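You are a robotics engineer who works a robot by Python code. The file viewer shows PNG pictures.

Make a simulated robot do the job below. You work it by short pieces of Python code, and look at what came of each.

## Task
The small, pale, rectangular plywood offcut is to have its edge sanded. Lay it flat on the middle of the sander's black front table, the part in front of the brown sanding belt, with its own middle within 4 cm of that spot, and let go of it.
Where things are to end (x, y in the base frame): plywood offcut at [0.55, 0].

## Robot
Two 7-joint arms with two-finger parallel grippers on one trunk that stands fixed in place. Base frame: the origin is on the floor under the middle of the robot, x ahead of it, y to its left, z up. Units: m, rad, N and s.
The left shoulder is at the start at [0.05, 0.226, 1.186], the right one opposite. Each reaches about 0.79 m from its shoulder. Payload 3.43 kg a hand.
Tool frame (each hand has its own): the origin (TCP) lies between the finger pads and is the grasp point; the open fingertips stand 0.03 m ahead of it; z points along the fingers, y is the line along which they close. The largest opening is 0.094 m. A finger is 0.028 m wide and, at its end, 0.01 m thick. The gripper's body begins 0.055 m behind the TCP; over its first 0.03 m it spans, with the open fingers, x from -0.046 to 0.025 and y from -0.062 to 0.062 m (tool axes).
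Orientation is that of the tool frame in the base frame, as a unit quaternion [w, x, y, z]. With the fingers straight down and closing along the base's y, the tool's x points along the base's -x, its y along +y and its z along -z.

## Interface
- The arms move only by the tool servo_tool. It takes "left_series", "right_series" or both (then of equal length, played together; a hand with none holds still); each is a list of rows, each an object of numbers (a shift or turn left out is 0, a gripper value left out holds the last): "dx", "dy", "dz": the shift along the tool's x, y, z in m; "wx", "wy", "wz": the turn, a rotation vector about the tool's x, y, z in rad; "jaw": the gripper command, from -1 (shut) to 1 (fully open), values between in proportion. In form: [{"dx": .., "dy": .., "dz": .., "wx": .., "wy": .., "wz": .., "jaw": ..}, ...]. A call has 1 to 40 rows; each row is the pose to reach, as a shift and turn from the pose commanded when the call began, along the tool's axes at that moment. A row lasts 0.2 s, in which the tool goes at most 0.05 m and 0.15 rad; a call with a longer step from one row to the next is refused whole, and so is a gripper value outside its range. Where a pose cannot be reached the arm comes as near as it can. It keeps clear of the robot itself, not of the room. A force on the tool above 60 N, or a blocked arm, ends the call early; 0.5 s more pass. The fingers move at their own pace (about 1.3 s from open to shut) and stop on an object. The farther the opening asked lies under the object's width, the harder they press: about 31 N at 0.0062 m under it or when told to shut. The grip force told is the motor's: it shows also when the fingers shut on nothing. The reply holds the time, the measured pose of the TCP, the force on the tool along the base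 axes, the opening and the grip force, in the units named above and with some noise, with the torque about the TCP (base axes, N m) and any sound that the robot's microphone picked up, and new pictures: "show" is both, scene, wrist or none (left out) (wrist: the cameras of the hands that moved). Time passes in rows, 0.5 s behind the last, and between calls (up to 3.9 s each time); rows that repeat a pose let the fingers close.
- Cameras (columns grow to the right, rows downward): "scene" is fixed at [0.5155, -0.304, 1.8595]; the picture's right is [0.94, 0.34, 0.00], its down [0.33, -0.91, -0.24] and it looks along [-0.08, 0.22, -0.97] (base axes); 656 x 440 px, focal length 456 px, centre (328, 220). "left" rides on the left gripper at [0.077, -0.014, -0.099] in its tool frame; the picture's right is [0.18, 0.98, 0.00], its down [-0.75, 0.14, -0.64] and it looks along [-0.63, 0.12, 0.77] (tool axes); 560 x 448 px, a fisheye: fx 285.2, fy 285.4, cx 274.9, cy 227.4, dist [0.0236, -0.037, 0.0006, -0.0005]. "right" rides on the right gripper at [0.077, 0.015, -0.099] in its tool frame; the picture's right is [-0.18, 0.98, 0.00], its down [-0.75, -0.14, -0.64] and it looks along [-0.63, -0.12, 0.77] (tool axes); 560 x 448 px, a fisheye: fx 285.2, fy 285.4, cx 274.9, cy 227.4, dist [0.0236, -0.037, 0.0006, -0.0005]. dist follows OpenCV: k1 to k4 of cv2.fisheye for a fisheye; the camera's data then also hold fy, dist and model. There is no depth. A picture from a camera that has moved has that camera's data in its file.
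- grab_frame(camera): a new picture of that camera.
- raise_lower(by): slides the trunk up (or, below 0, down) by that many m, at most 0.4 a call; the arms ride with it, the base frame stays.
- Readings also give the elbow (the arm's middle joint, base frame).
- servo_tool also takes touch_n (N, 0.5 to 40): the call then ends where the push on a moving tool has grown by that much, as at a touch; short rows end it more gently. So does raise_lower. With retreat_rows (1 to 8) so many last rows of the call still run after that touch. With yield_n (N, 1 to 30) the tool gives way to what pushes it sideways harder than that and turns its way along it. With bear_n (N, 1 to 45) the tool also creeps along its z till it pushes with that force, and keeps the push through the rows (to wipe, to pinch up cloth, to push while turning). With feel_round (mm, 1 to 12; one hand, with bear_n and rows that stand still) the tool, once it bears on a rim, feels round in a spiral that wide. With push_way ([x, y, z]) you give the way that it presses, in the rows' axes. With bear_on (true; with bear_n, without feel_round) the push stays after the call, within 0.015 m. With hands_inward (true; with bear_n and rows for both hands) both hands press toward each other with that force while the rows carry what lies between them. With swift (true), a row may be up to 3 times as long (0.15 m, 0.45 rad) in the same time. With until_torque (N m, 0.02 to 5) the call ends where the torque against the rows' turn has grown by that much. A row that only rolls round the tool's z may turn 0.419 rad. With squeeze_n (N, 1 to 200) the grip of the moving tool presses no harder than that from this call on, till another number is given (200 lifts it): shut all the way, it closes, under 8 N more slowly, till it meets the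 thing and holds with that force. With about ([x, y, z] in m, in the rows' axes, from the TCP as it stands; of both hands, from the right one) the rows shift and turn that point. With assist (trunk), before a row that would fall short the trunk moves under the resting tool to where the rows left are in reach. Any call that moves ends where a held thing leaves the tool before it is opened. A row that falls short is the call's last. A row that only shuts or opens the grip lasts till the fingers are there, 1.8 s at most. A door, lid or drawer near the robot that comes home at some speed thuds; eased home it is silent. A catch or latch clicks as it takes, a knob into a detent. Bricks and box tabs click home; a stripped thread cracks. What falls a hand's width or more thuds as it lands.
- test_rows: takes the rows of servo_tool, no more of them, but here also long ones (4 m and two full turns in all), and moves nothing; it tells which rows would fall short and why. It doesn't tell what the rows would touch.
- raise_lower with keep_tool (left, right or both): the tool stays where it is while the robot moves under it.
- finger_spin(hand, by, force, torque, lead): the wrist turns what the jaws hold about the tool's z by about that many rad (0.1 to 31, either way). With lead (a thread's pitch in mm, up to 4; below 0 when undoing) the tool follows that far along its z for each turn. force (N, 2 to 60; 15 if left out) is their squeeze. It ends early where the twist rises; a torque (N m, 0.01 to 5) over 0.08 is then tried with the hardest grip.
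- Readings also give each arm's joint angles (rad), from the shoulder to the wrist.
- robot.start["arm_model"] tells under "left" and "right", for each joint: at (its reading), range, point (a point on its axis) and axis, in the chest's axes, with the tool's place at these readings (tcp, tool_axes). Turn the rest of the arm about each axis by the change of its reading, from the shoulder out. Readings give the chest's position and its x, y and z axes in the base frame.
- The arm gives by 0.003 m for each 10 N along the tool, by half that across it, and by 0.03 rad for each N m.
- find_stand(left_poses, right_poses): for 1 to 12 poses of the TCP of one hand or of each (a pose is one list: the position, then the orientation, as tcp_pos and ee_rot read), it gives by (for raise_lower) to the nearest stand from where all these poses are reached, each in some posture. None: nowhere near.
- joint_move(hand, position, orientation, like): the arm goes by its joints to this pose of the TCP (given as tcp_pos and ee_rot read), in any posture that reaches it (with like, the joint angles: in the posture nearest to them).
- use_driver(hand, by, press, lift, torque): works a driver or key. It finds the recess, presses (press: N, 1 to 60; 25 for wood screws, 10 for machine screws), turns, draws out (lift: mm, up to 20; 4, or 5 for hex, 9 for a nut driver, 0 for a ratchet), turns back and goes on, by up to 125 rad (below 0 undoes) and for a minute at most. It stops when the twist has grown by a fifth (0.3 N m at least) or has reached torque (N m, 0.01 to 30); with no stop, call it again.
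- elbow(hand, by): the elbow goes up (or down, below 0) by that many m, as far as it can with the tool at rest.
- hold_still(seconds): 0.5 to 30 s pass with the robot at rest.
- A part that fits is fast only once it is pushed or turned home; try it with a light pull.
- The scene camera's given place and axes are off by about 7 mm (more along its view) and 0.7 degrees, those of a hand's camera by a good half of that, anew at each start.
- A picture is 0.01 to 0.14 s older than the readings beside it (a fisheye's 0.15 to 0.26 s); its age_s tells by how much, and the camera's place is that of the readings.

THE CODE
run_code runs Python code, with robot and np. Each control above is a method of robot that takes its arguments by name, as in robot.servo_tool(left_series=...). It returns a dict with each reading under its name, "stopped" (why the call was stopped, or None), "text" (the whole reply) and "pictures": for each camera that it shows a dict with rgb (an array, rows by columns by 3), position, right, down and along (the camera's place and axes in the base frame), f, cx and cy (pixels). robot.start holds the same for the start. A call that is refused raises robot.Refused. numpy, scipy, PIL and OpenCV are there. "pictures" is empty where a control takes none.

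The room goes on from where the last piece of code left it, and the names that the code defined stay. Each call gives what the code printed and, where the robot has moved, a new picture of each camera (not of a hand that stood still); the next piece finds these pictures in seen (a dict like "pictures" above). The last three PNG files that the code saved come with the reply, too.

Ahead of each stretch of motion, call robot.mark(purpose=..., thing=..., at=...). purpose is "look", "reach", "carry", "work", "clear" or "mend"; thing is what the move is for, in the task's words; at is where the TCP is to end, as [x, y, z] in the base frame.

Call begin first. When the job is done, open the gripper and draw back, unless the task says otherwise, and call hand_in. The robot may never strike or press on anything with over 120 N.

Request:
begin()

```text
The code runs in /workdir/runs/start0.
clock: 0.0
left_tcp_pos: [0.44, 0.0702, 1.2702]
left_ee_rot: [-0.001, -0.001, 1.0, 0.0]
left_contact_force: [-0.5, -0.5, -0.4]
left_ft_torque: [0.0, 0.0, 0.02]
left_width: 0.0941
left_finger_force: 0.1
left_joint angles: [2.056, 0.305, -1.37, 1.288, -1.185, 2.011, -2.023]
left_elbow: [0.3077, 0.2981, 1.3264]
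right_tcp_pos: [0.2745, -0.2132, 1.1884]
right_ee_rot: [0.001, 0.001, 1.0, 0.001]
right_contact_force: [0.1, 0.0, 0.2]
right_ft_torque: [0.04, 0.0, 0.02]
right_width: 0.094
right_finger_force: 0.0
right_joint angles: [1.833, 0.986, -1.061, 2.244, -0.955, 2.011, -1.702]
right_elbow: [0.2238, -0.4717, 1.2436]
trunk travel left (down, up): [-0.214, 0.053]
chest position: [-0.0002, -0.0003, 1.1869]
chest axes: [[1.0, 0.0, 0.0], [0.0, 1.0, 0.0], [0.0, 0.0, 1.0]]
at 0 s; pictures: scene, right, left
```

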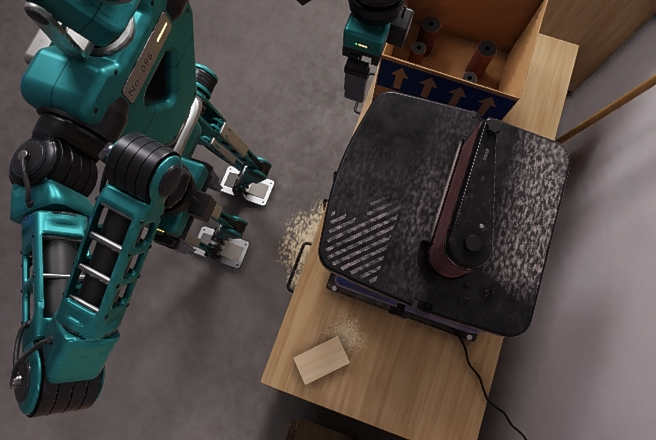

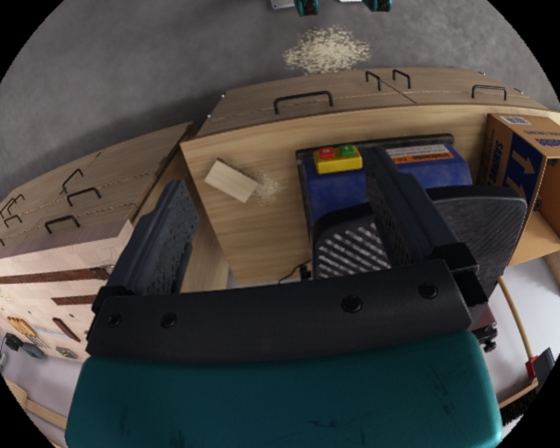

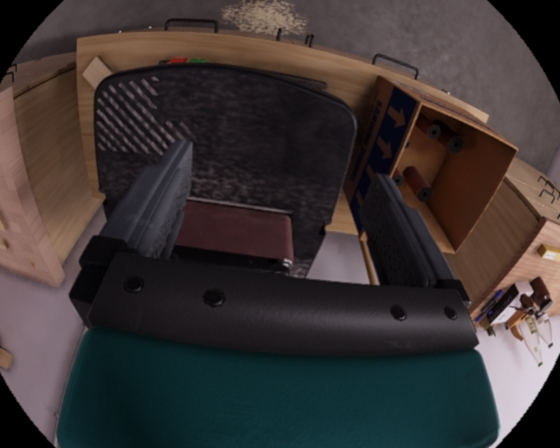

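```python
import cv2, json
from PIL import Image
S=robot.start
print(S.keys())
for k,p in S['pictures'].items():
    print(k,{a:(b if a!='rgb' else b.shape) for a,b in p.items()})
print(S['arm_model'])
P0=S['pictures']
def crop(p,box,sc,name):
    im=Image.fromarray(np.asarray(p['rgb']).astype(np.uint8)).crop(box)
    im=im.resize((im.width*sc,im.height*sc),Image.BICUBIC); im.save(name)
crop(P0['scene'],(270,310,390,410),8,'a.png')
crop(P0['right'],(180,135,300,235),8,'b.png')
crop(P0['scene'],(250,0,656,440),3,'c.png')
```

```text
dict_keys(['stopped', 'text', 'clock', 'left_tcp_pos', 'left_ee_rot', 'left_contact_force', 'left_ft_torque', 'left_width', 'left_finger_force', 'left_joint angles', 'left_elbow', 'right_tcp_pos', 'right_ee_rot', 'right_contact_force', 'right_ft_torque', 'right_width', 'right_finger_force', 'right_joint angles', 'right_elbow', 'trunk travel left (down, up)', 'chest position', 'chest axes', 'pictures', 'arm_model'])
scene {'position': array([ 0.5155, -0.304 ,  1.8595]), 'right': array([0.9389, 0.3441, 0.    ]), 'down': array([ 0.3344, -0.9124, -0.236 ]), 'along': array([-0.0812,  0.2216, -0.9718]), 'f': 456.4, 'cx': 328.0, 'cy': 220.0, 'age_s': 0.062, 'rgb': (440, 656, 3)}
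right {'position': array([ 0.198 , -0.1985,  1.2883]), 'right': array([0.1842, 0.9829, 0.0022]), 'down': array([ 0.7538, -0.1427,  0.6414]), 'along': array([ 0.6307, -0.1165, -0.7673]), 'f': 285.2, 'cx': 274.9, 'cy': 227.4, 'fy': 285.4, 'dist': array([ 0.0236, -0.037 ,  0.0006, -0.0005]), 'model': 'fisheye', 'age_s': 0.237, 'rgb': (448, 560, 3)}
left {'position': array([0.3632, 0.0568, 1.3695]), 'right': array([-0.1859,  0.9826, -0.001 ]), 'down': array([0.7526, 0.143 , 0.6427]), 'along': array([ 0.6316,  0.1188, -0.7662]), 'f': 285.2, 'cx': 274.9, 'cy': 227.4, 'fy': 285.4, 'dist': array([ 0.0236, -0.037 ,  0.0006, -0.0005]), 'model': 'fisheye', 'age_s': 0.233, 'rgb': (448, 560, 3)}
{'left': {'at': [2.05652, 0.30473, -1.36991, 1.2877, -1.18525, 2.00992, -2.02231], 'range': [[-1.15192, 2.96706], [-0.40143, 2.56563], [-2.56563, 2.56563], [0.03491, 2.51327], [-2.86234, 2.86234], [-2.00713, 2.00713], [-3.00197, 3.00197]], 'point': [[0.05, 0.1612, 0.0], [0.05, 0.2256, 0.0], [0.1269, 0.253, 0.0406], [0.3096, 0.2981, 0.1416], [0.3621, 0.2325, 0.1884], [0.4413, 0.0698, 0.2735], [0.4413, 0.0698, 0.2185]], 'axis': [[0.0, -1.0, 0.0], [-0.4669, 0.0, 0.8843], [-0.8436, -0.3001, -0.4454], [0.5104, -0.1904, -0.8386], [-0.3958, 0.8137, -0.4257], [0.8993, 0.4373, -0.0003], [0.0, 0.0007, 1.0]], 'slides': [False, False, False, False, False, False, False], 'tcp': [0.4413, 0.0697, 0.0835], 'tool_axes': [[-1.0, -0.0011, 0.0], [-0.0011, 1.0, -0.0007], [0.0, -0.0007, -1.0]]}, 'right': {'at': [1.83207, 0.98663, -1.06116, 2.2438, -0.95435, 2.00992, -1.70239], 'range': [[-1.15192, 2.96706], [-0.40143, 2.56563], [-2.56563, 2.56563], [0.03491, 2.51327], [-2.86234, 2.86234], [-2.00713, 2.00713], [-3.00197, 3.00197]], 'point': [[0.05, -0.1612, 0.0], [0.05, -0.2256, 0.0], [0.0986, -0.3016, 0.013], [0.2234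, -0.4694, 0.0565], [0.2502, -0.3921, 0.1071], [0.2741, -0.2129, 0.1924], [0.2741, -0.2128, 0.1374]], 'axis': [[0.0, -1.0, 0.0], [0.2583, 0.0, -0.9661], [0.5327, -0.8342, 0.1425], [-0.6186, -0.269, 0.7382], [0.1195, 0.8964, 0.4269], [-0.9913, 0.132, 0.0005], [-0.0002, 0.0019, -1.0]], 'slides': [False, False, False, False, False, False, False], 'tcp': [0.274, -0.2126, 0.0024], 'tool_axes': [[-1.0, 0.0008, 0.0002], [0.0008, 1.0, 0.0019], [-0.0002, 0.0019, -1.0]]}}
at 0 s; pictures: a.png, b.png, c.png
```

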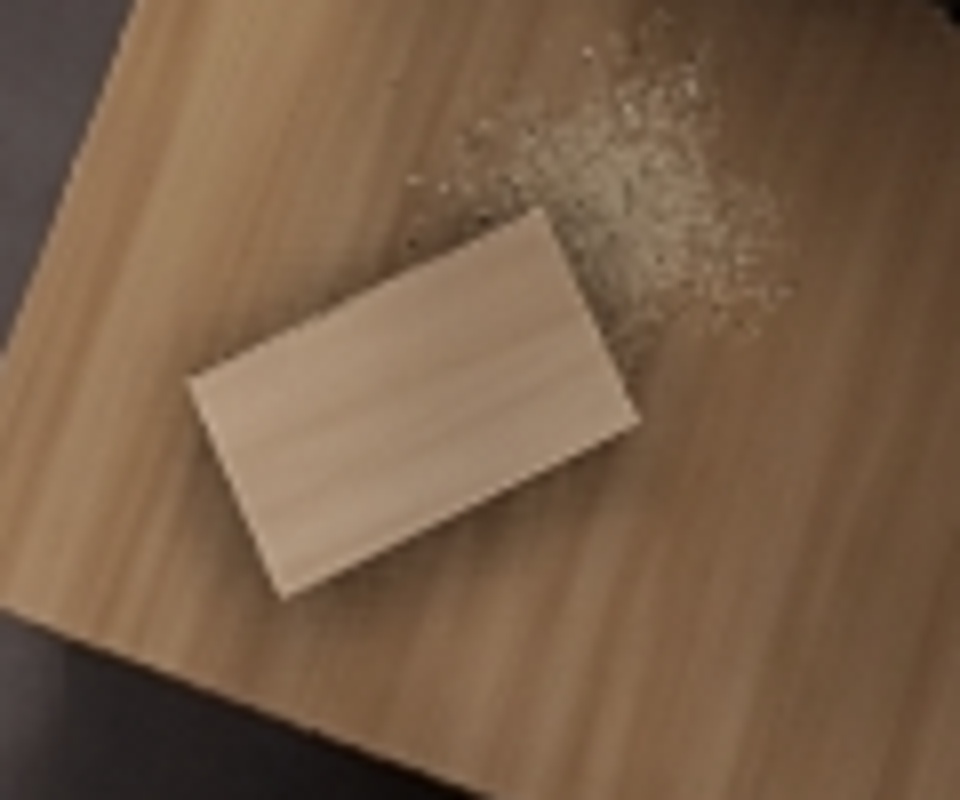

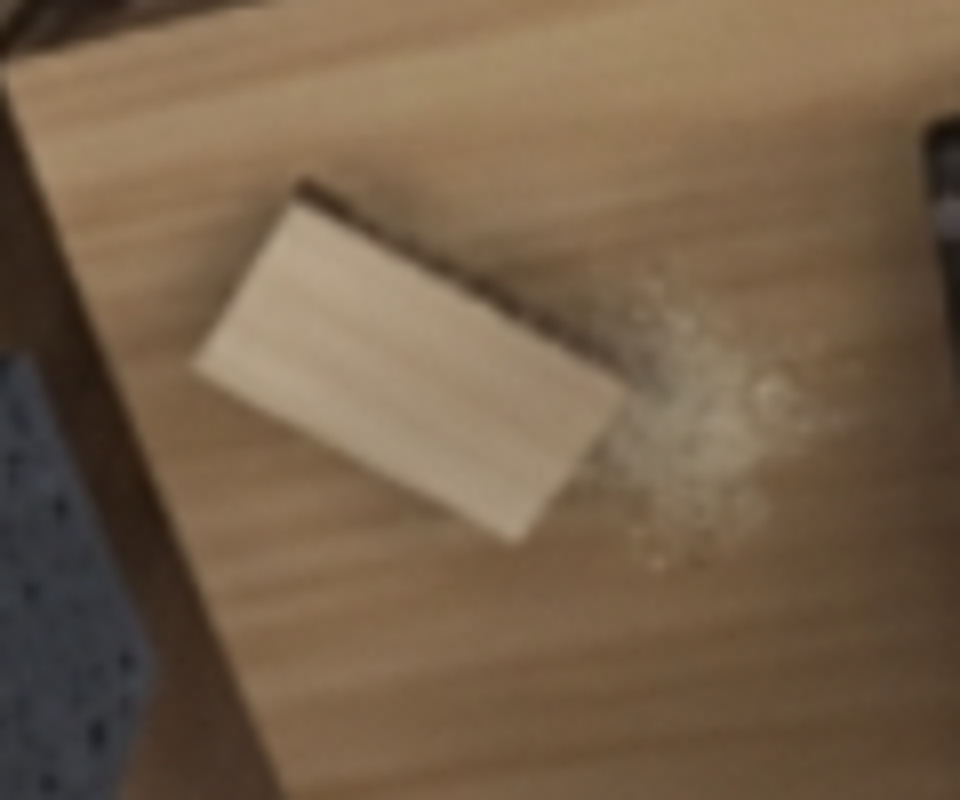

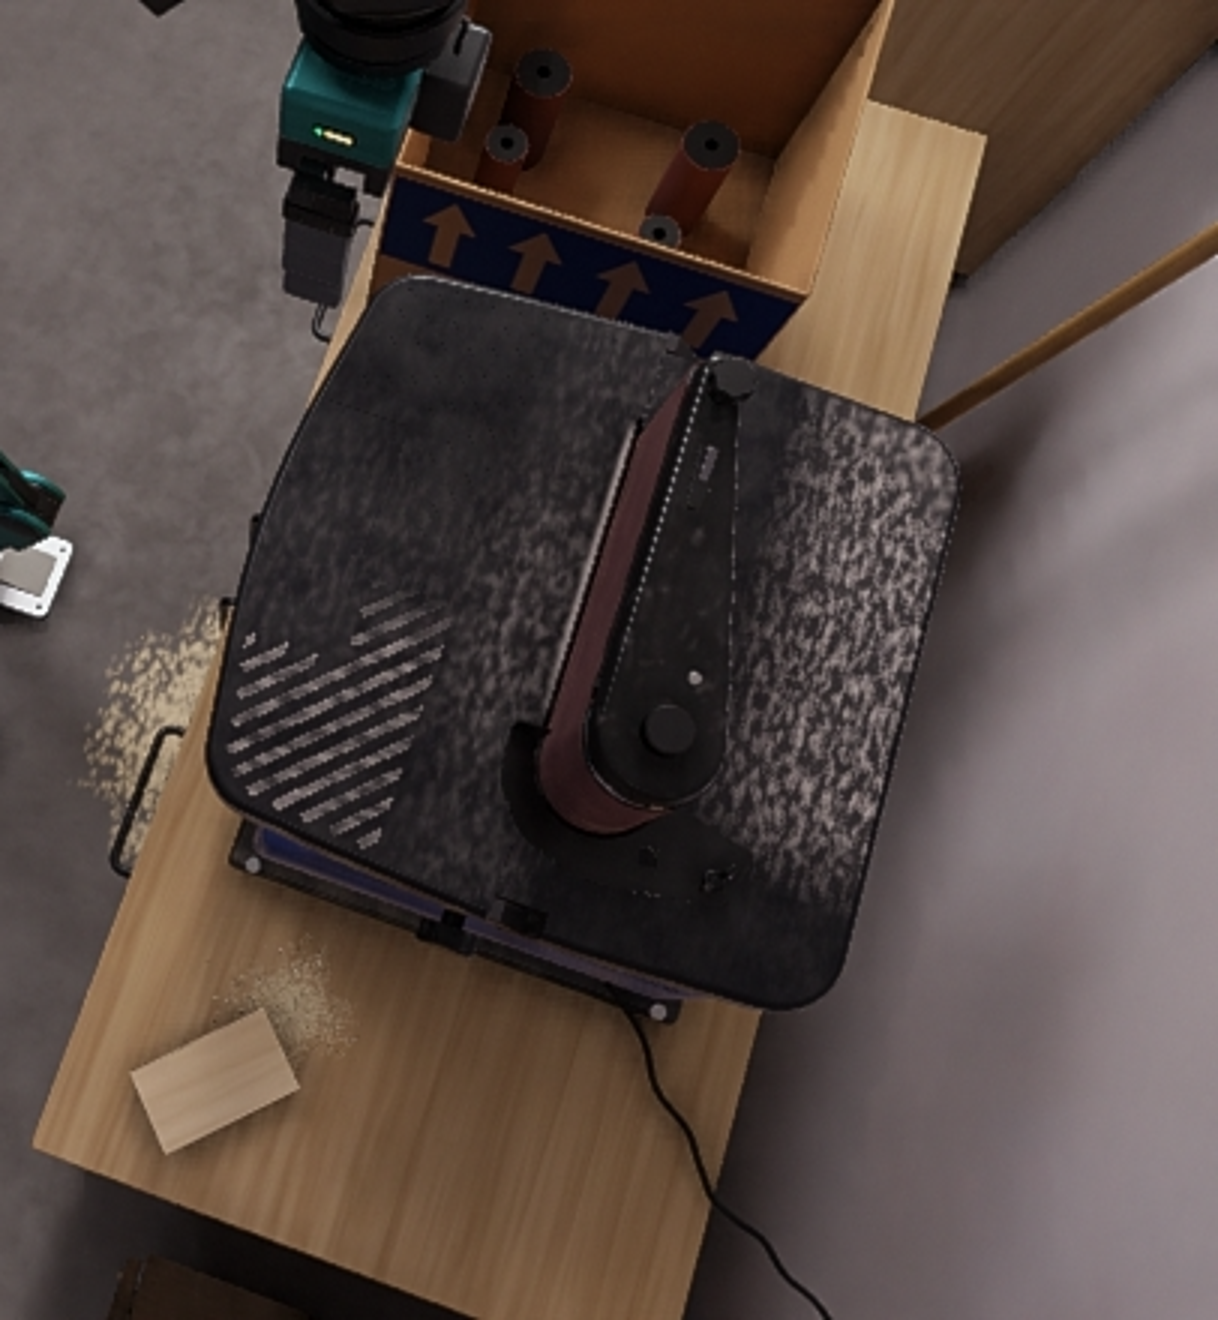

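```python
def ray(p,uv):
    u,v=uv
    if p.get('model')=='fisheye':
        K=np.array([[p['f'],0,p['cx']],[0,p['fy'],p['cy']],[0,0,1]])
        x,y=cv2.fisheye.undistortPoints(np.array([[[u,v]]],float),K,np.array(p['dist']))[0,0]
    else:
        x,y=(u-p['cx'])/p['f'],(v-p['cy'])/p['f']
    d=x*p['right']+y*p['down']+p['along']
    return np.array(p['position']),d/np.linalg.norm(d)
def proj(p,X):
    X=np.atleast_2d(np.array(X,float))-p['position']
    c=np.stack([X@p['right'],X@p['down'],X@p['along']],1)
    if p.get('model')=='fisheye':
        r=np.hypot(c[:,0],c[:,1]); th=np.arctan2(r,c[:,2]); k=p['dist']
        td=th*(1+k[0]*th**2+k[1]*th**4+k[2]*th**6+k[3]*th**8)
        return np.stack([p['cx']+p['f']*td*c[:,0]/r,p['cy']+p['fy']*td*c[:,1]/r],1)
    return np.stack([p['cx']+p['f']*c[:,0]/c[:,2],p['cy']+p['f']*c[:,1]/c[:,2]],1)
def tri(obs):
    A=np.zeros((3,3));b=np.zeros(3);R=[]
    for p,uv in obs:
        o,d=ray(p,uv);M=np.eye(3)-np.outer(d,d);A+=M;b+=M@o;R.append((o,M))
    X=np.linalg.solve(A,b)
    return X,[round(float(np.linalg.norm(M@(X-o))),4) for o,M in R]
def onz(p,uv,z):
    o,d=ray(p,uv);return o+d*(z-o[2])/d[2]
def un(box,sc,pt): return (box[0]+pt[0]/sc-0.5,box[1]+pt[1]/sc-0.5)
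np.set_printoptions(precision=4,suppress=True)
cs=[un((270,310),8,q) for q in [(187,380),(541,207),(641,420),(283,602)]]
cr=[un((180,135),8,q) for q in [(295,200),(630,388),(517,547),(190,364)]]
C=[]
for a,b in zip(cs,cr):
    X,e=tri([(P0['scene'],a),(P0['right'],b)]);print(X,e);C.append(X)
C=np.array(C);print(C.mean(0),[np.linalg.norm(C[i]-C[(i+1)%4]) for i in range(4)])
print('bench corner',tri([(P0['scene'],un((250,0),3,(33,1143))),(P0['right'],un((180,135),8,(2,66)))]))
crop(P0['right'],(280,110,560,300),5,'a.png')
crop(P0['left'],(60,20,380,290),4,'b.png')
```

```text
[ 0.4579 -0.3885  0.6933] [0.004, 0.004]
[ 0.5411 -0.3045  0.6935] [0.002, 0.002]
[ 0.5914 -0.3531  0.6937] [0.0023, 0.0023]
[ 0.5083 -0.4397  0.6859] [0.0037, 0.0037]
[ 0.5247 -0.3714  0.6916] [np.float64(0.1181698724580252), np.float64(0.06987669438028082), np.float64(0.12028129717674609), np.float64(0.07221485362067322)]
bench corner (array([ 0.4026, -0.4694,  0.6729]), [0.0042, 0.0042])
at 0 s; pictures: a.png, b.png
```

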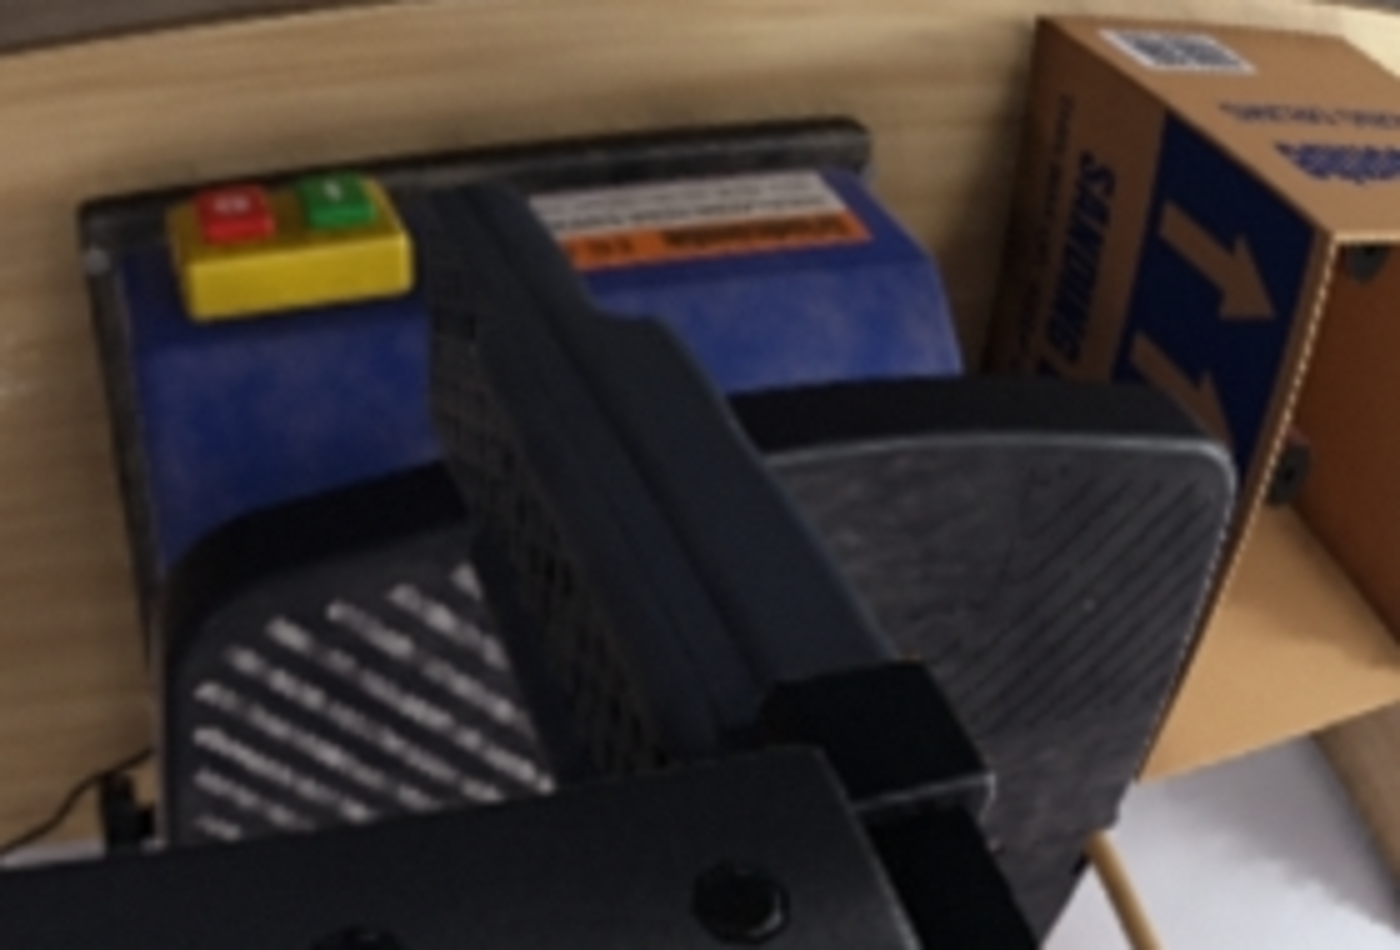

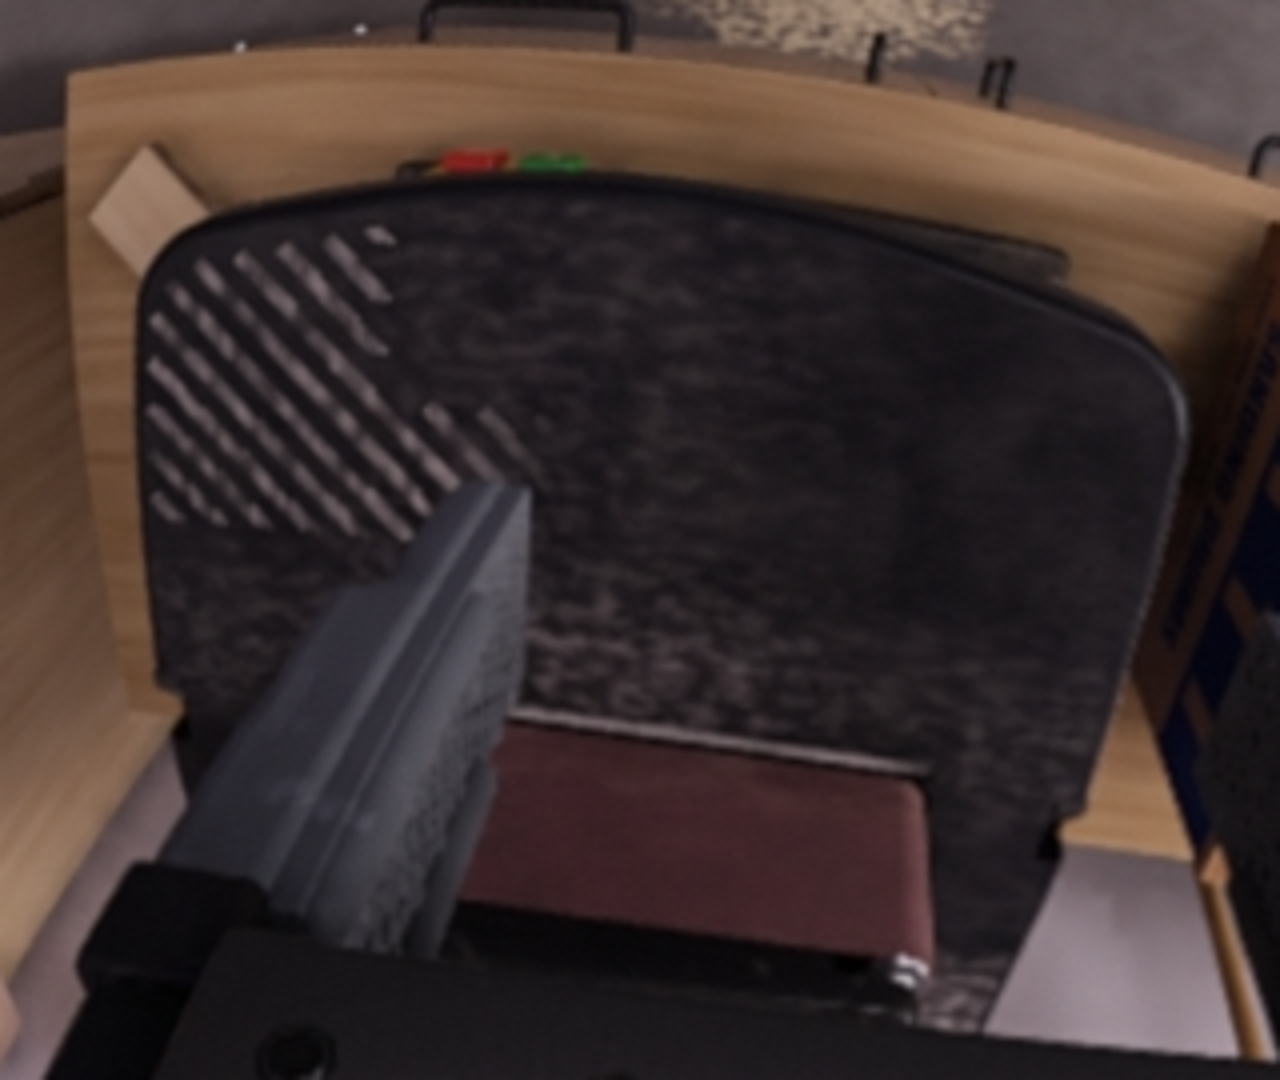

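```python
for a,b in [((249,638),(380,237)),((288,645),(388,298)),((317,657),(386,351)),((362,612),(483,411)),((352,641),(428,407)),((636,422),(928,772)),((33,1143),(68,73)),((130,1072),(148,147)),((166,1155),(89,217)),((703,362),(915,962))]:
    print(tri([(P0['scene'],un((250,0),3,a)),(P0['left'],un((60,20),4,b))]))
print(tri([(P0['right'],cr[0]),(P0['left'],un((60,20),4,(148,147)))]))
print(tri([(P0['right'],cr[3]),(P0['left'],un((60,20),4,(89,217)))]))
print(tri([(P0['right'],un((180,135),8,(2,66))),(P0['left'],un((60,20),4,(68,73)))]))
def rect(p,z,xr,yr,res=0.001,gain=1.0,grid=0.05):
    xs=np.arange(xr[1],xr[0],-res);ys=np.arange(yr[1],yr[0],-res)
    Y,X=np.meshgrid(ys,xs)
    uv=proj(p,np.stack([X.ravel(),Y.ravel(),np.full(X.size,z)],1)).reshape(*X.shape,2).astype(np.float32)
    im=cv2.remap(np.asarray(p['rgb']).astype(np.uint8),uv[...,0],uv[...,1],cv2.INTER_CUBIC)
    im=np.clip(im*gain,0,255).astype(np.uint8)
    if grid:
        for x in np.arange(np.ceil(xr[0]/grid)*grid,xr[1],grid):
            for y in np.arange(np.ceil(yr[0]/grid)*grid,yr[1],grid):
                cv2.circle(im,(int(round((yr[1]-y)/res)),int(round((xr[1]-x)/res))),1,(0,255,0),-1)
            cv2.putText(im,'%.2f'%x,(0,int((xr[1]-x)/res)+4),0,0.35,(255,255,0))
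        for y in np.arange(np.ceil(yr[0]/grid)*grid,yr[1],grid):
            cv2.putText(im,'%.2f'%y,(int((yr[1]-y)/res)-14,10),0,0.35,(255,255,0))
    return im
ims=[rect(P0[k],1.0,(0.38,0.9),(-0.3,0.3),gain=1.8) for k in ('scene','left','right')]
Image.fromarray(np.hstack(ims)).save('a.png')
```

```text
(array([ 0.4468, -0.0897,  0.9984]), [0.0004, 0.0004])
(array([ 0.4705, -0.0858,  0.9967]), [0.0013, 0.0013])
(array([ 0.4907, -0.0866,  0.9951]), [0.0015, 0.0015])
(array([ 0.5086, -0.0487,  0.9982]), [0.0013, 0.0013])
(array([ 0.5089, -0.0693,  0.9982]), [0.0011, 0.0011])
(array([0.6389, 0.1396, 0.9946]), [0.0042, 0.0042])
(array([ 0.3978, -0.4745,  0.6643]), [0.0016, 0.0016])
(array([ 0.4558, -0.3928,  0.6768]), [0.0007, 0.0007])
(array([ 0.505 , -0.4441,  0.6756]), [0.0013, 0.0013])
(array([0.6507, 0.1356, 1.0948]), [0.0073, 0.0073])
(array([ 0.4556, -0.3816,  0.6971]), [0.0026, 0.0026])
(array([ 0.5003, -0.4287,  0.7005]), [0.0022, 0.0022])
(array([ 0.3962, -0.4552,  0.6932]), [0.002, 0.002])
at 0 s; pictures: a.png
```

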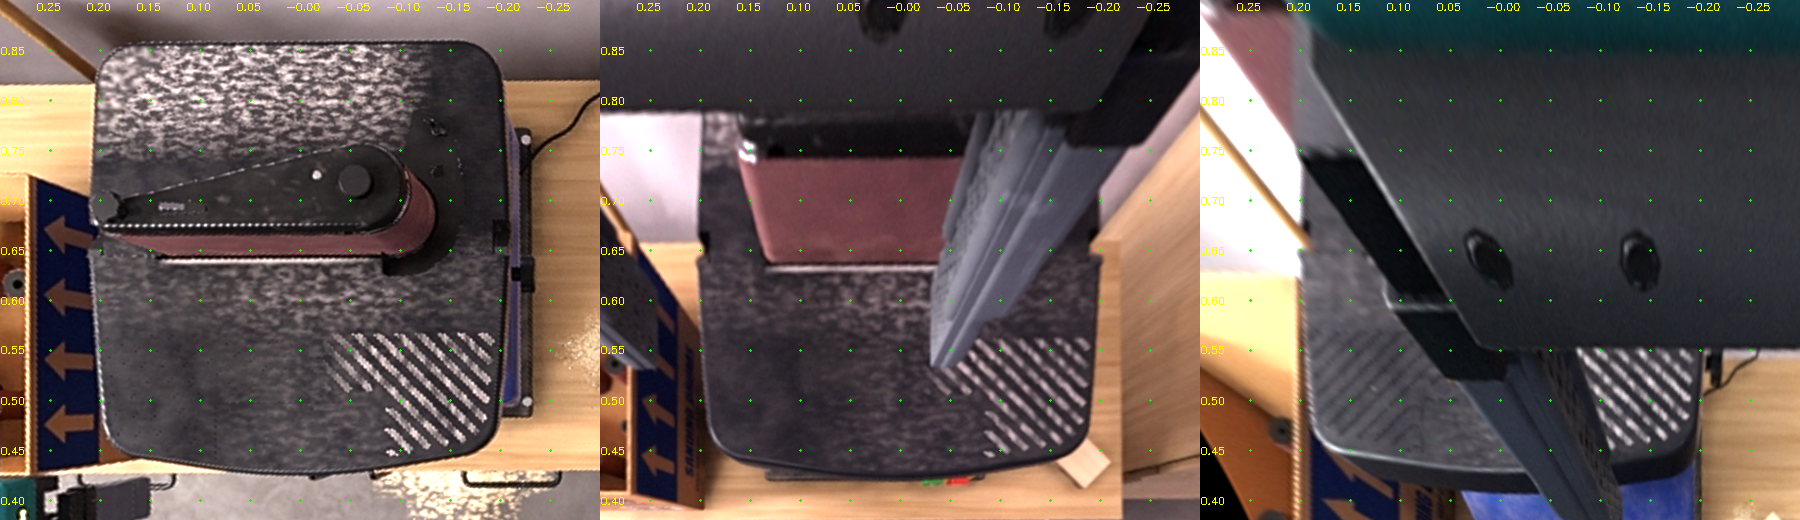

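```python
from scipy.spatial.transform import Rotation as Rot
def q2R(q): return Rot.from_quat([q[1],q[2],q[3],q[0]]).as_matrix()
def R2q(R): x,y,z,w=Rot.from_matrix(R).as_quat(); return [w,x,y,z]
RD=np.diag([-1.,1,-1])
def Ryaw(deg): return Rot.from_euler('z',deg,degrees=True).as_matrix()@RD
cmd={h:(np.array(S[h+'_tcp_pos']),q2R(S[h+'_ee_rot'])) for h in('left','right')}
def rows(h,poses,jaws=None):
    p0,R0=cmd[h];out=[]
    for i,(p,R) in enumerate(poses):
        d=R0.T@(np.array(p)-p0);w=Rot.from_matrix(R0.T@R).as_rotvec()
        r=dict(zip(('dx','dy','dz','wx','wy','wz'),map(float,list(d)+list(w))))
        if jaws is not None and jaws[i] is not None: r['jaw']=float(jaws[i])
        out.append(r)
    return out
def bez(pts,R0,R1,n,ease=True):
    pts=np.array(pts,float);t=np.linspace(0,1,400)
    from math import comb
    m=len(pts)-1
    B=sum(comb(m,k)*(t**k*(1-t)**(m-k))[:,None]*pts[k] for k in range(m+1))
    L=np.r_[0,np.cumsum(np.linalg.norm(np.diff(B,axis=0),axis=1))]
    u=np.arange(1,n+1)/n
    s=(1-np.cos(np.pi*u))/2 if ease else u
    w=Rot.from_matrix(R0.T@R1).as_rotvec()
    return [(np.array([np.interp(a*L[-1],L,B[:,j]) for j in range(3)]),R0@Rot.from_rotvec(w*a).as_matrix()) for a in s]
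print(robot.find_stand(right_poses=[[0.525,-0.371,0.70]+R2q(Ryaw(45)),[0.55,0,1.03]+R2q(Ryaw(90)),[0.53,-0.3,1.09]+R2q(Ryaw(60))])['text'])
for yaw in (0,45,90):
    way=[([0.45,-0.36,1.05],Ryaw(25)),([0.525,-0.371,0.82],Ryaw(45)),([0.525,-0.371,0.70],Ryaw(45)),([0.525,-0.371,1.0],Ryaw(45)),([0.53,-0.3,1.09],Ryaw(45)),([0.55,0,1.08],Ryaw(yaw)),([0.55,0,1.03],Ryaw(yaw)),([0.55,0,1.12],Ryaw(yaw))]
    print(yaw,robot.test_rows(right_series=rows('right',way))['text'])
crop(P0['scene'],(280,0,440,130),7,'a.png')
crop(P0['scene'],(0,80,280,440),3,'b.png')
```

```text
by: -0.1
0 right hand would fall short: row 2, 3, 4, 5, 6 (row 2: joint 7 at its end (1 is at the shoulder); short by 0.242 m and 0.367 rad; another posture of the arm reaches the last pose; with assist the robot looks for a place from which the rows are in reach)
45 right hand would fall short: row 2, 3, 4, 5, 6, 7, 8 (row 2: joint 7 at its end (1 is at the shoulder); short by 0.242 m and 0.367 rad; another posture of the arm reaches the last pose; with assist the robot looks for a place from which the rows are in reach)
90 right hand would fall short: row 2, 3, 4, 5, 6, 7, 8 (row 2: joint 7 at its end (1 is at the shoulder); short by 0.242 m and 0.367 rad; another posture of the arm reaches the last pose; with assist the robot looks for a place from which the rows are in reach)
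at 0 s; pictures: scene, a.png, b.png
```

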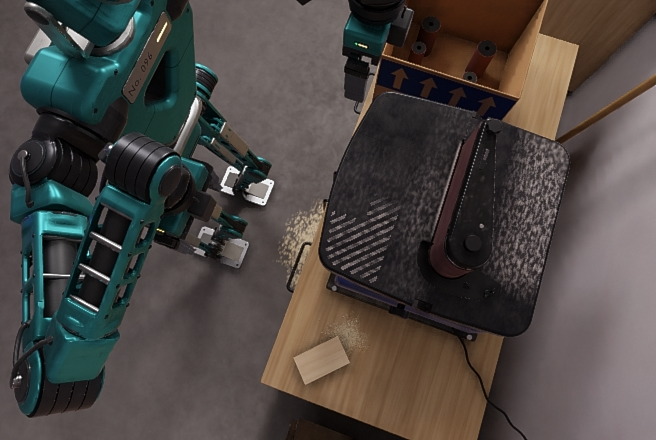

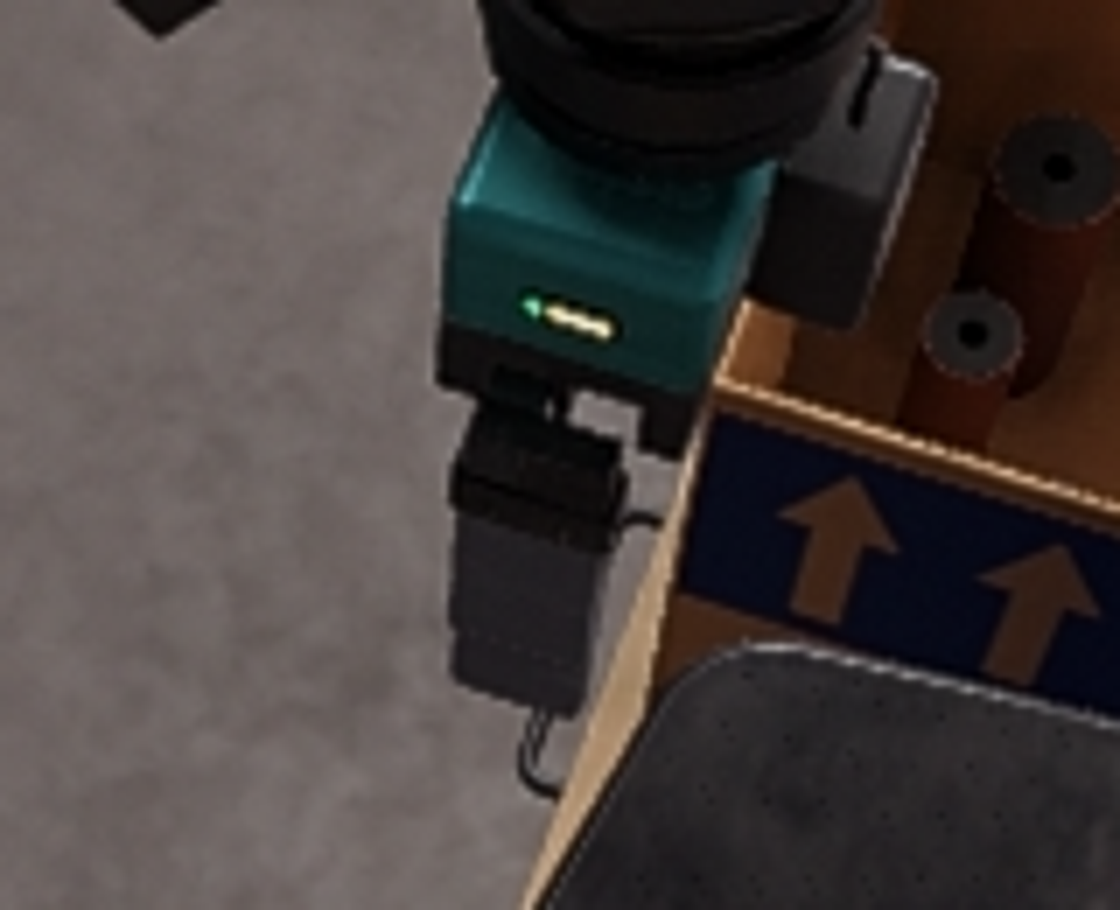

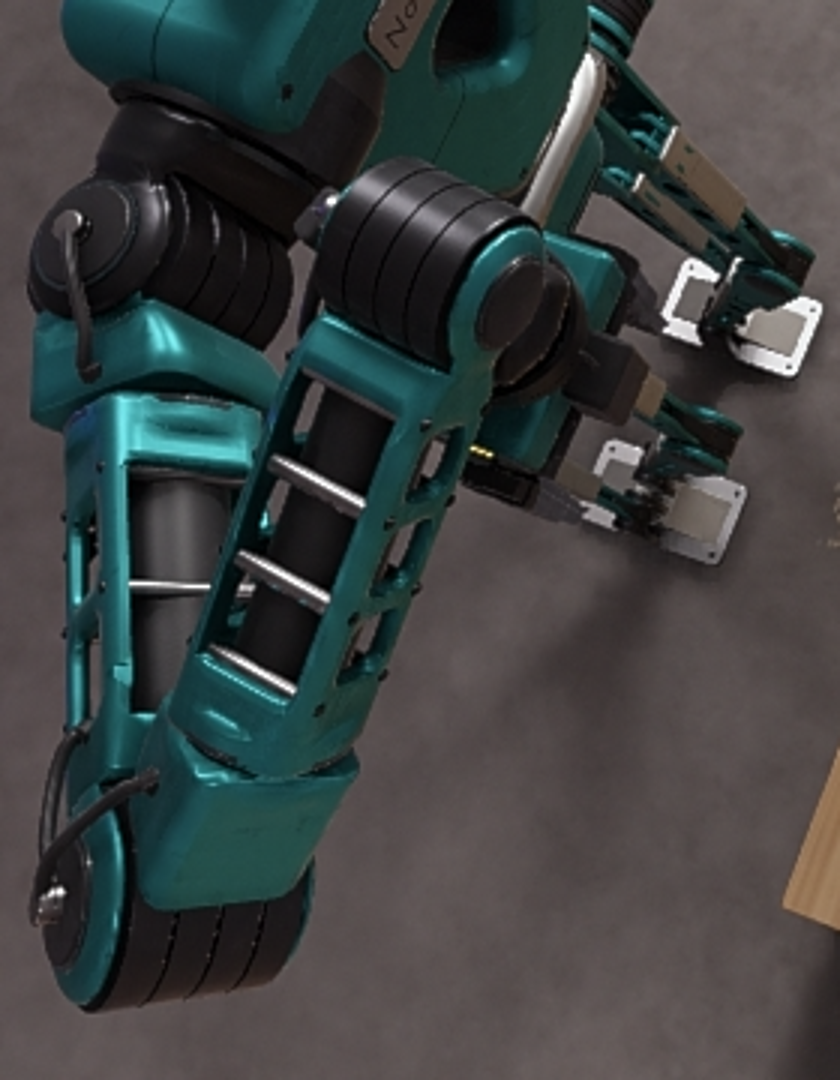

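```python
for zz in (0.69,0.71):
    print(robot.find_stand(right_poses=[[0.525,-0.371,zz]+R2q(Ryaw(-135)),[0.55,0,1.03]+R2q(Ryaw(-90)),[0.53,-0.3,1.09]+R2q(Ryaw(-120))])['text'])
for yaw in (-90,):
    way=[([0.45,-0.36,1.05],Ryaw(-70)),([0.525,-0.371,0.82],Ryaw(-135)),([0.525,-0.371,0.695],Ryaw(-135)),([0.525,-0.371,1.0],Ryaw(-135)),([0.53,-0.3,1.09],Ryaw(-125)),([0.55,0,1.08],Ryaw(yaw)),([0.55,0,1.03],Ryaw(yaw)),([0.55,0,1.12],Ryaw(yaw)),([0.45,-0.2,1.15],Ryaw(yaw))]
    print(yaw,robot.test_rows(right_series=rows('right',way)))
from scipy.optimize import least_squares
AM=S['arm_model']
def fk(h,q,chest=np.array([0,0,1.1869])):
    m=AM[h];R=np.eye(3);t=np.zeros(3);pts=[]
    for i in range(7):
        p=np.array(m['point'][i]);a=np.array(m['axis'][i]);pts.append(R@p+t+chest)
        Ri=Rot.from_rotvec(a/np.linalg.norm(a)*(q[i]-m['at'][i])).as_matrix()
        t=t+R@(p-Ri@p);R=R@Ri
    return R@np.array(m['tcp'])+t+chest,R@np.array(m['tool_axes']).T,np.array(pts)
def ik(h,p,R,q0):
    rg=np.array(AM[h]['range']);q0=np.clip(q0,rg[:,0]+1e-3,rg[:,1]-1e-3)
    def f(q):
        a,b,_=fk(h,q);return np.r_[a-p,0.3*Rot.from_matrix(b.T@R).as_rotvec(),0.002*(q-q0)]
    r=least_squares(f,q0,bounds=(rg[:,0],rg[:,1]));return r.x,np.linalg.norm(r.fun[:6])
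q=np.array(AM['right']['at'])
for p,R in way:
    q,e=ik('right',np.array(p),R,q);pts=fk('right',q)[2];print(p,q.round(2),round(e,4),'elbow',pts[3],'wrist',pts[5])
```

```text
by: -0.1
by: -0.1
-90 {'stopped': None, 'text': 'every row is in reach', 'every row is in reach': '', 'pictures': {}}
[0.45, -0.36, 1.05] [ 1.54  1.15 -1.36  1.7  -1.56  1.75 -1.37] 0.0 elbow [ 0.1932 -0.4943  1.1869] wrist [ 0.4501 -0.36    1.24  ]
[0.525, -0.371, 0.82] [ 1.15  0.83 -1.45  1.12 -1.74  1.27 -0.48] 0.0 elbow [ 0.2518 -0.4361  1.0994] wrist [ 0.525  -0.3711  1.01  ]
[0.525, -0.371, 0.695] [ 0.97  0.56 -1.44  0.62 -1.72  1.04 -0.71] 0.0 elbow [ 0.272  -0.3695  1.0363] wrist [ 0.5249 -0.3711  0.885 ]
[0.525, -0.371, 1.0] [ 1.43  0.93 -1.34  1.32 -1.68  1.67 -0.42] 0.0 elbow [ 0.2448 -0.4585  1.164 ] wrist [ 0.525  -0.3711  1.19  ]
[0.53, -0.3, 1.09] [ 1.6   0.79 -1.3   1.33 -1.62  1.86 -0.42] 0.0 elbow [ 0.2773 -0.4279  1.1985] wrist [ 0.53   -0.3001  1.28  ]
[0.55, 0, 1.08] [ 1.64  0.02 -1.36  0.91 -1.65  1.78 -0.68] 0.0 elbow [ 0.3532 -0.2113  1.2112] wrist [ 0.55   -0.0001  1.27  ]
[0.55, 0, 1.03] [ 1.55  0.04 -1.4   0.95 -1.69  1.7  -0.66] 0.0 elbow [ 0.3543 -0.2175  1.1845] wrist [ 0.5501 -0.0001  1.22  ]
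[0.55, 0, 1.12] [ 1.71 -0.01 -1.33  0.84 -1.62  1.84 -0.71] 0.0 elbow [ 0.35   -0.2025  1.2336] wrist [ 0.55   -0.0001  1.31  ]
[0.45, -0.2, 1.15] [ 1.68  0.73 -1.22  1.68 -1.43  1.98 -0.58] 0.0 elbow [ 0.2869 -0.414   1.2198] wrist [ 0.4501 -0.2001  1.34  ]
at 0 s; pictures: scene
```

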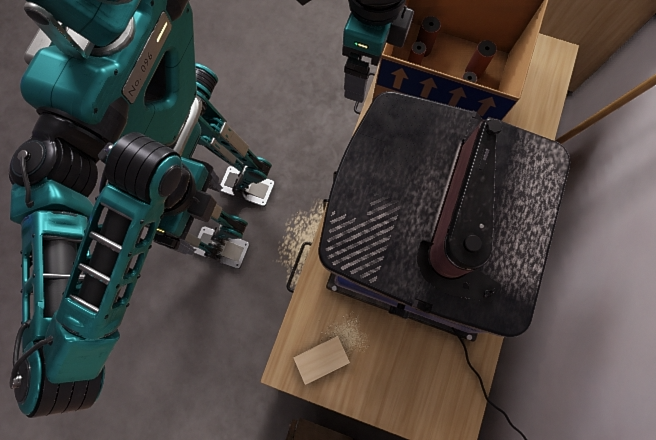

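```python
o,d=ray(P0['right'],(130,222))
for x in (0.36,0.40,0.44): print(o+d*(x-o[0])/d[0])
print(tri([(P0['right'],(130,222)),(P0['left'],(13,88))]))
crop(P0['right'],(0,100,260,400),4,'a.png')
crop(P0['left'],(0,30,140,320),4,'b.png')
path=bez([cmd['right'][0],[0.40,-0.36,1.17],[0.52,-0.375,1.05],[0.522,-0.372,0.82]],cmd['right'][1],Ryaw(-135),26)
print(robot.test_rows(right_series=rows('right',path))['text'])
for p,R in path[::2]: print(p, p+R@np.array([0.077,0.015,-0.099]),p+R@np.array([-0.08,0,-0.12]))
```

```text
[ 0.36   -0.4065  1.0414]
[ 0.4    -0.4578  0.9805]
[ 0.44   -0.5092  0.9195]
(array([ 0.4802, -0.5608,  0.8545]), [0.0027, 0.0027])
every row is in reach
[ 0.2758 -0.2147  1.1882] [ 0.1987 -0.199   1.2871] [ 0.3555 -0.2157  1.3084]
[ 0.2858 -0.2261  1.1865] [ 0.21   -0.2053  1.2853] [ 0.3653 -0.2326  1.3066]
[ 0.3059 -0.2474  1.1816] [ 0.2335 -0.2169  1.2805] [ 0.3839 -0.2643  1.3018]
[ 0.3357 -0.2756  1.1709] [ 0.2703 -0.2321  1.2699] [ 0.4092 -0.3069  1.2911]
[ 0.3735 -0.3061  1.1506] [ 0.32   -0.2486  1.2496] [ 0.4378 -0.3535  1.2707]
[ 0.4149 -0.3332  1.1173] [ 0.3784 -0.2637  1.2163] [ 0.4646 -0.3958  1.2374]
[ 0.4535 -0.3529  1.0711] [ 0.4378 -0.276   1.1701] [ 0.4838 -0.4268  1.1911]
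[ 0.4836 -0.3644  1.0165] [ 0.4899 -0.2862  1.1155] [ 0.4922 -0.4439  1.1365]
[ 0.5035 -0.3699  0.9604] [ 0.5302 -0.2961  1.0594] [ 0.491  -0.4489  1.0804]
[ 0.5147 -0.3719  0.909 ] [ 0.5577 -0.3063  1.008 ] [ 0.4843 -0.4459  1.029 ]
[ 0.5199 -0.3723  0.8669] [ 0.5744 -0.316   0.9659] [ 0.4762 -0.4394  0.9869]
[ 0.5216 -0.3722  0.8372] [ 0.5831 -0.3235  0.9362] [ 0.4695 -0.4329  0.9572]
[ 0.522  -0.372   0.8219] [ 0.5867 -0.3276  0.9209] [ 0.4659 -0.4291  0.9419]
at 0 s; pictures: scene, a.png, b.png
```

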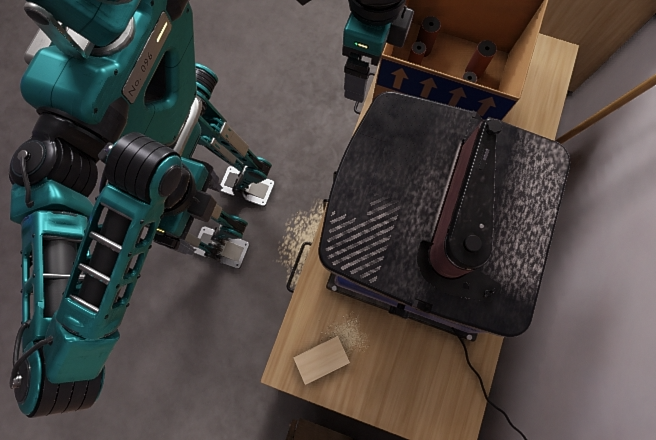

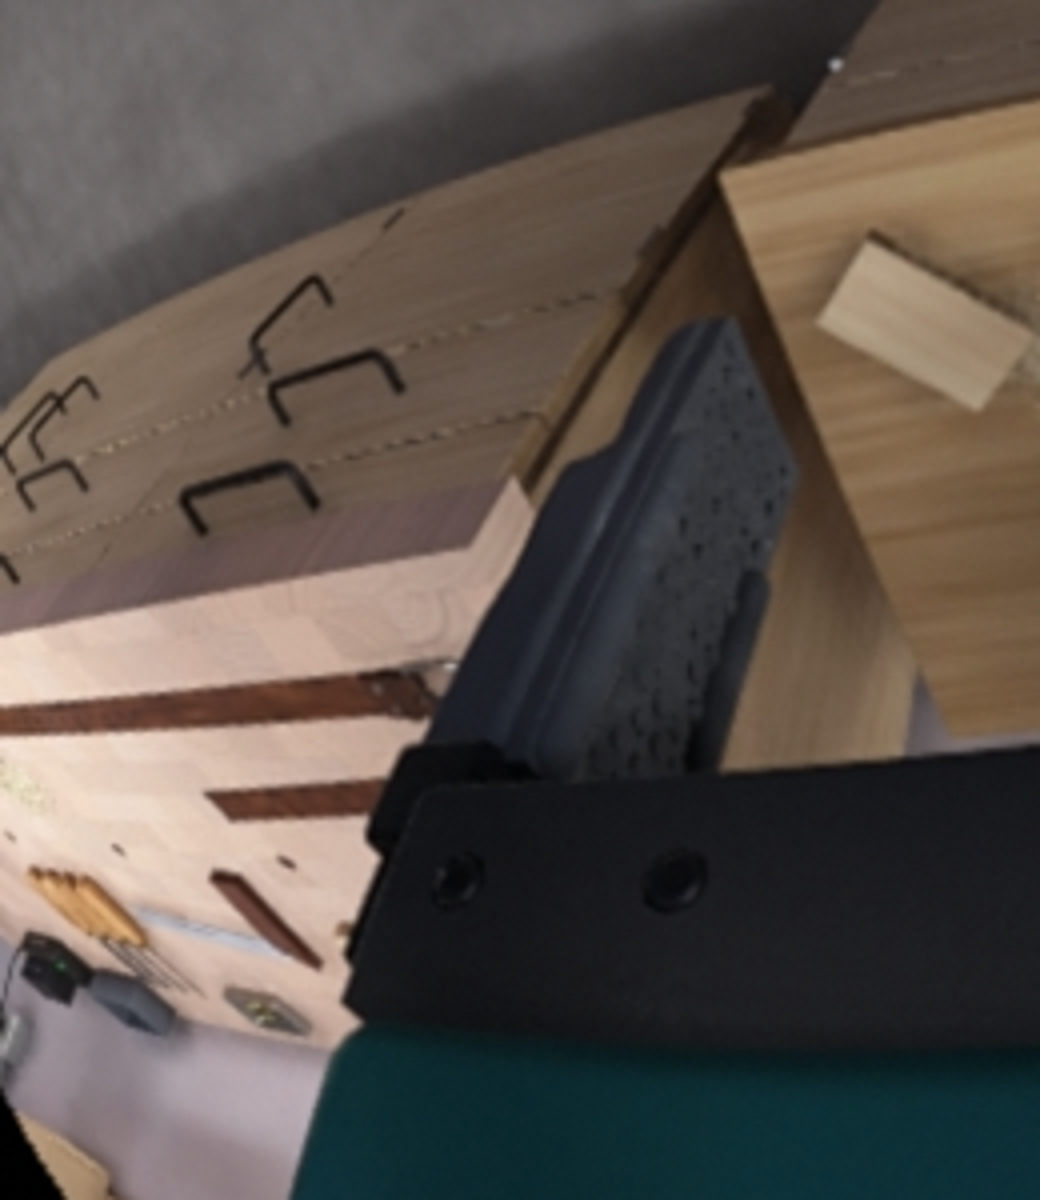

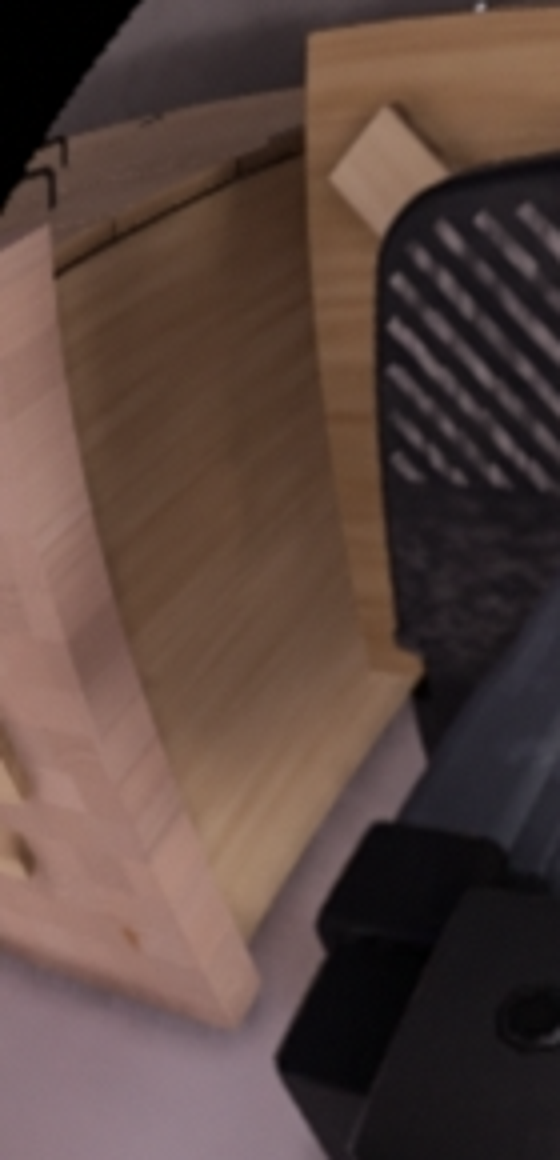

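```python
def go(h,poses,jaws=None,**kw):
    r=robot.servo_tool(**{h+'_series':rows(h,poses,jaws)},**kw)
    if r['stopped']: cmd[h]=(np.array(r[h+'_tcp_pos']),q2R(r[h+'_ee_rot']))
    else: cmd[h]=(np.array(poses[-1][0]),poses[-1][1])
    print(r['text']);return r
path=bez([cmd['right'][0],[0.40,-0.36,1.17],[0.52,-0.375,1.05],[0.522,-0.370,0.79]],cmd['right'][1],Ryaw(-135),26)
robot.mark(purpose='reach',thing='plywood offcut',at=[0.522,-0.370,0.79])
r=go('right',path)
```

```text
clock: 5.6
left_tcp_pos: [0.44, 0.0701, 1.2702]
left_ee_rot: [-0.001, -0.001, 1.0, 0.0]
left_contact_force: [-0.3, 0.3, -0.2]
left_ft_torque: [-0.02, -0.01, 0.0]
left_width: 0.0941
left_finger_force: 0.1
left_joint angles: [2.058, 0.304, -1.368, 1.285, -1.185, 2.012, -2.023]
left_elbow: [0.3092, 0.2967, 1.3265]
right_tcp_pos: [0.5209, -0.3695, 0.7896]
right_ee_rot: [-0.001, 0.924, 0.382, -0.003]
right_contact_force: [0.9, 0.2, -0.3]
right_ft_torque: [0.01, -0.01, 0.02]
right_width: 0.094
right_finger_force: 0.1
right_joint angles: [1.204, 0.796, -1.653, 1.07, -1.635, 1.152, -0.487]
right_elbow: [0.2634, -0.4268, 1.0993]
right joints allow a turn about the tool's z of: [3.491, -2.443]
trunk travel left (down, up): [-0.214, 0.053]
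chest position: [-0.0002, 0.0008, 1.1856]
chest axes: [[1.0, 0.0, 0.0], [0.0, 1.0, 0.0001], [0.0, -0.0001, 1.0]]
at 6 s; pictures: scene, right
```

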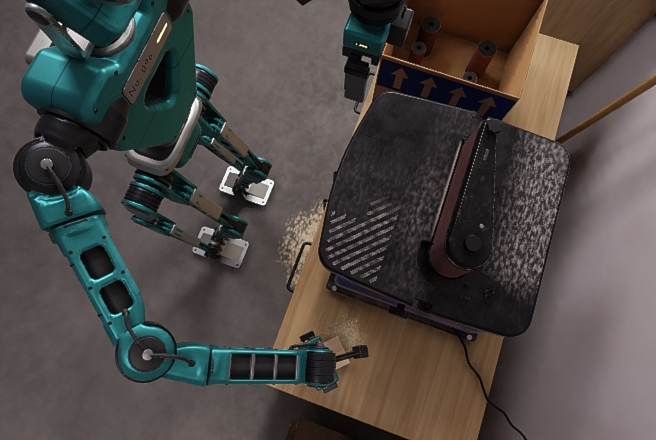

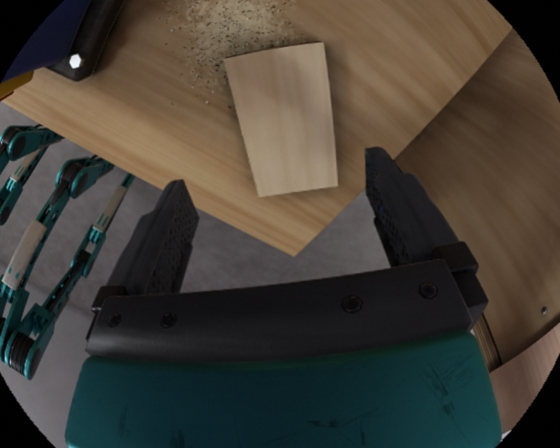

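```python
P1=dict(seen)
crop(P1['right'],(200,20,380,270),5,'a.png')
crop(P1['scene'],(280,310,390,410),8,'b.png')
```

```text
at 6 s; pictures: a.png, b.png
```

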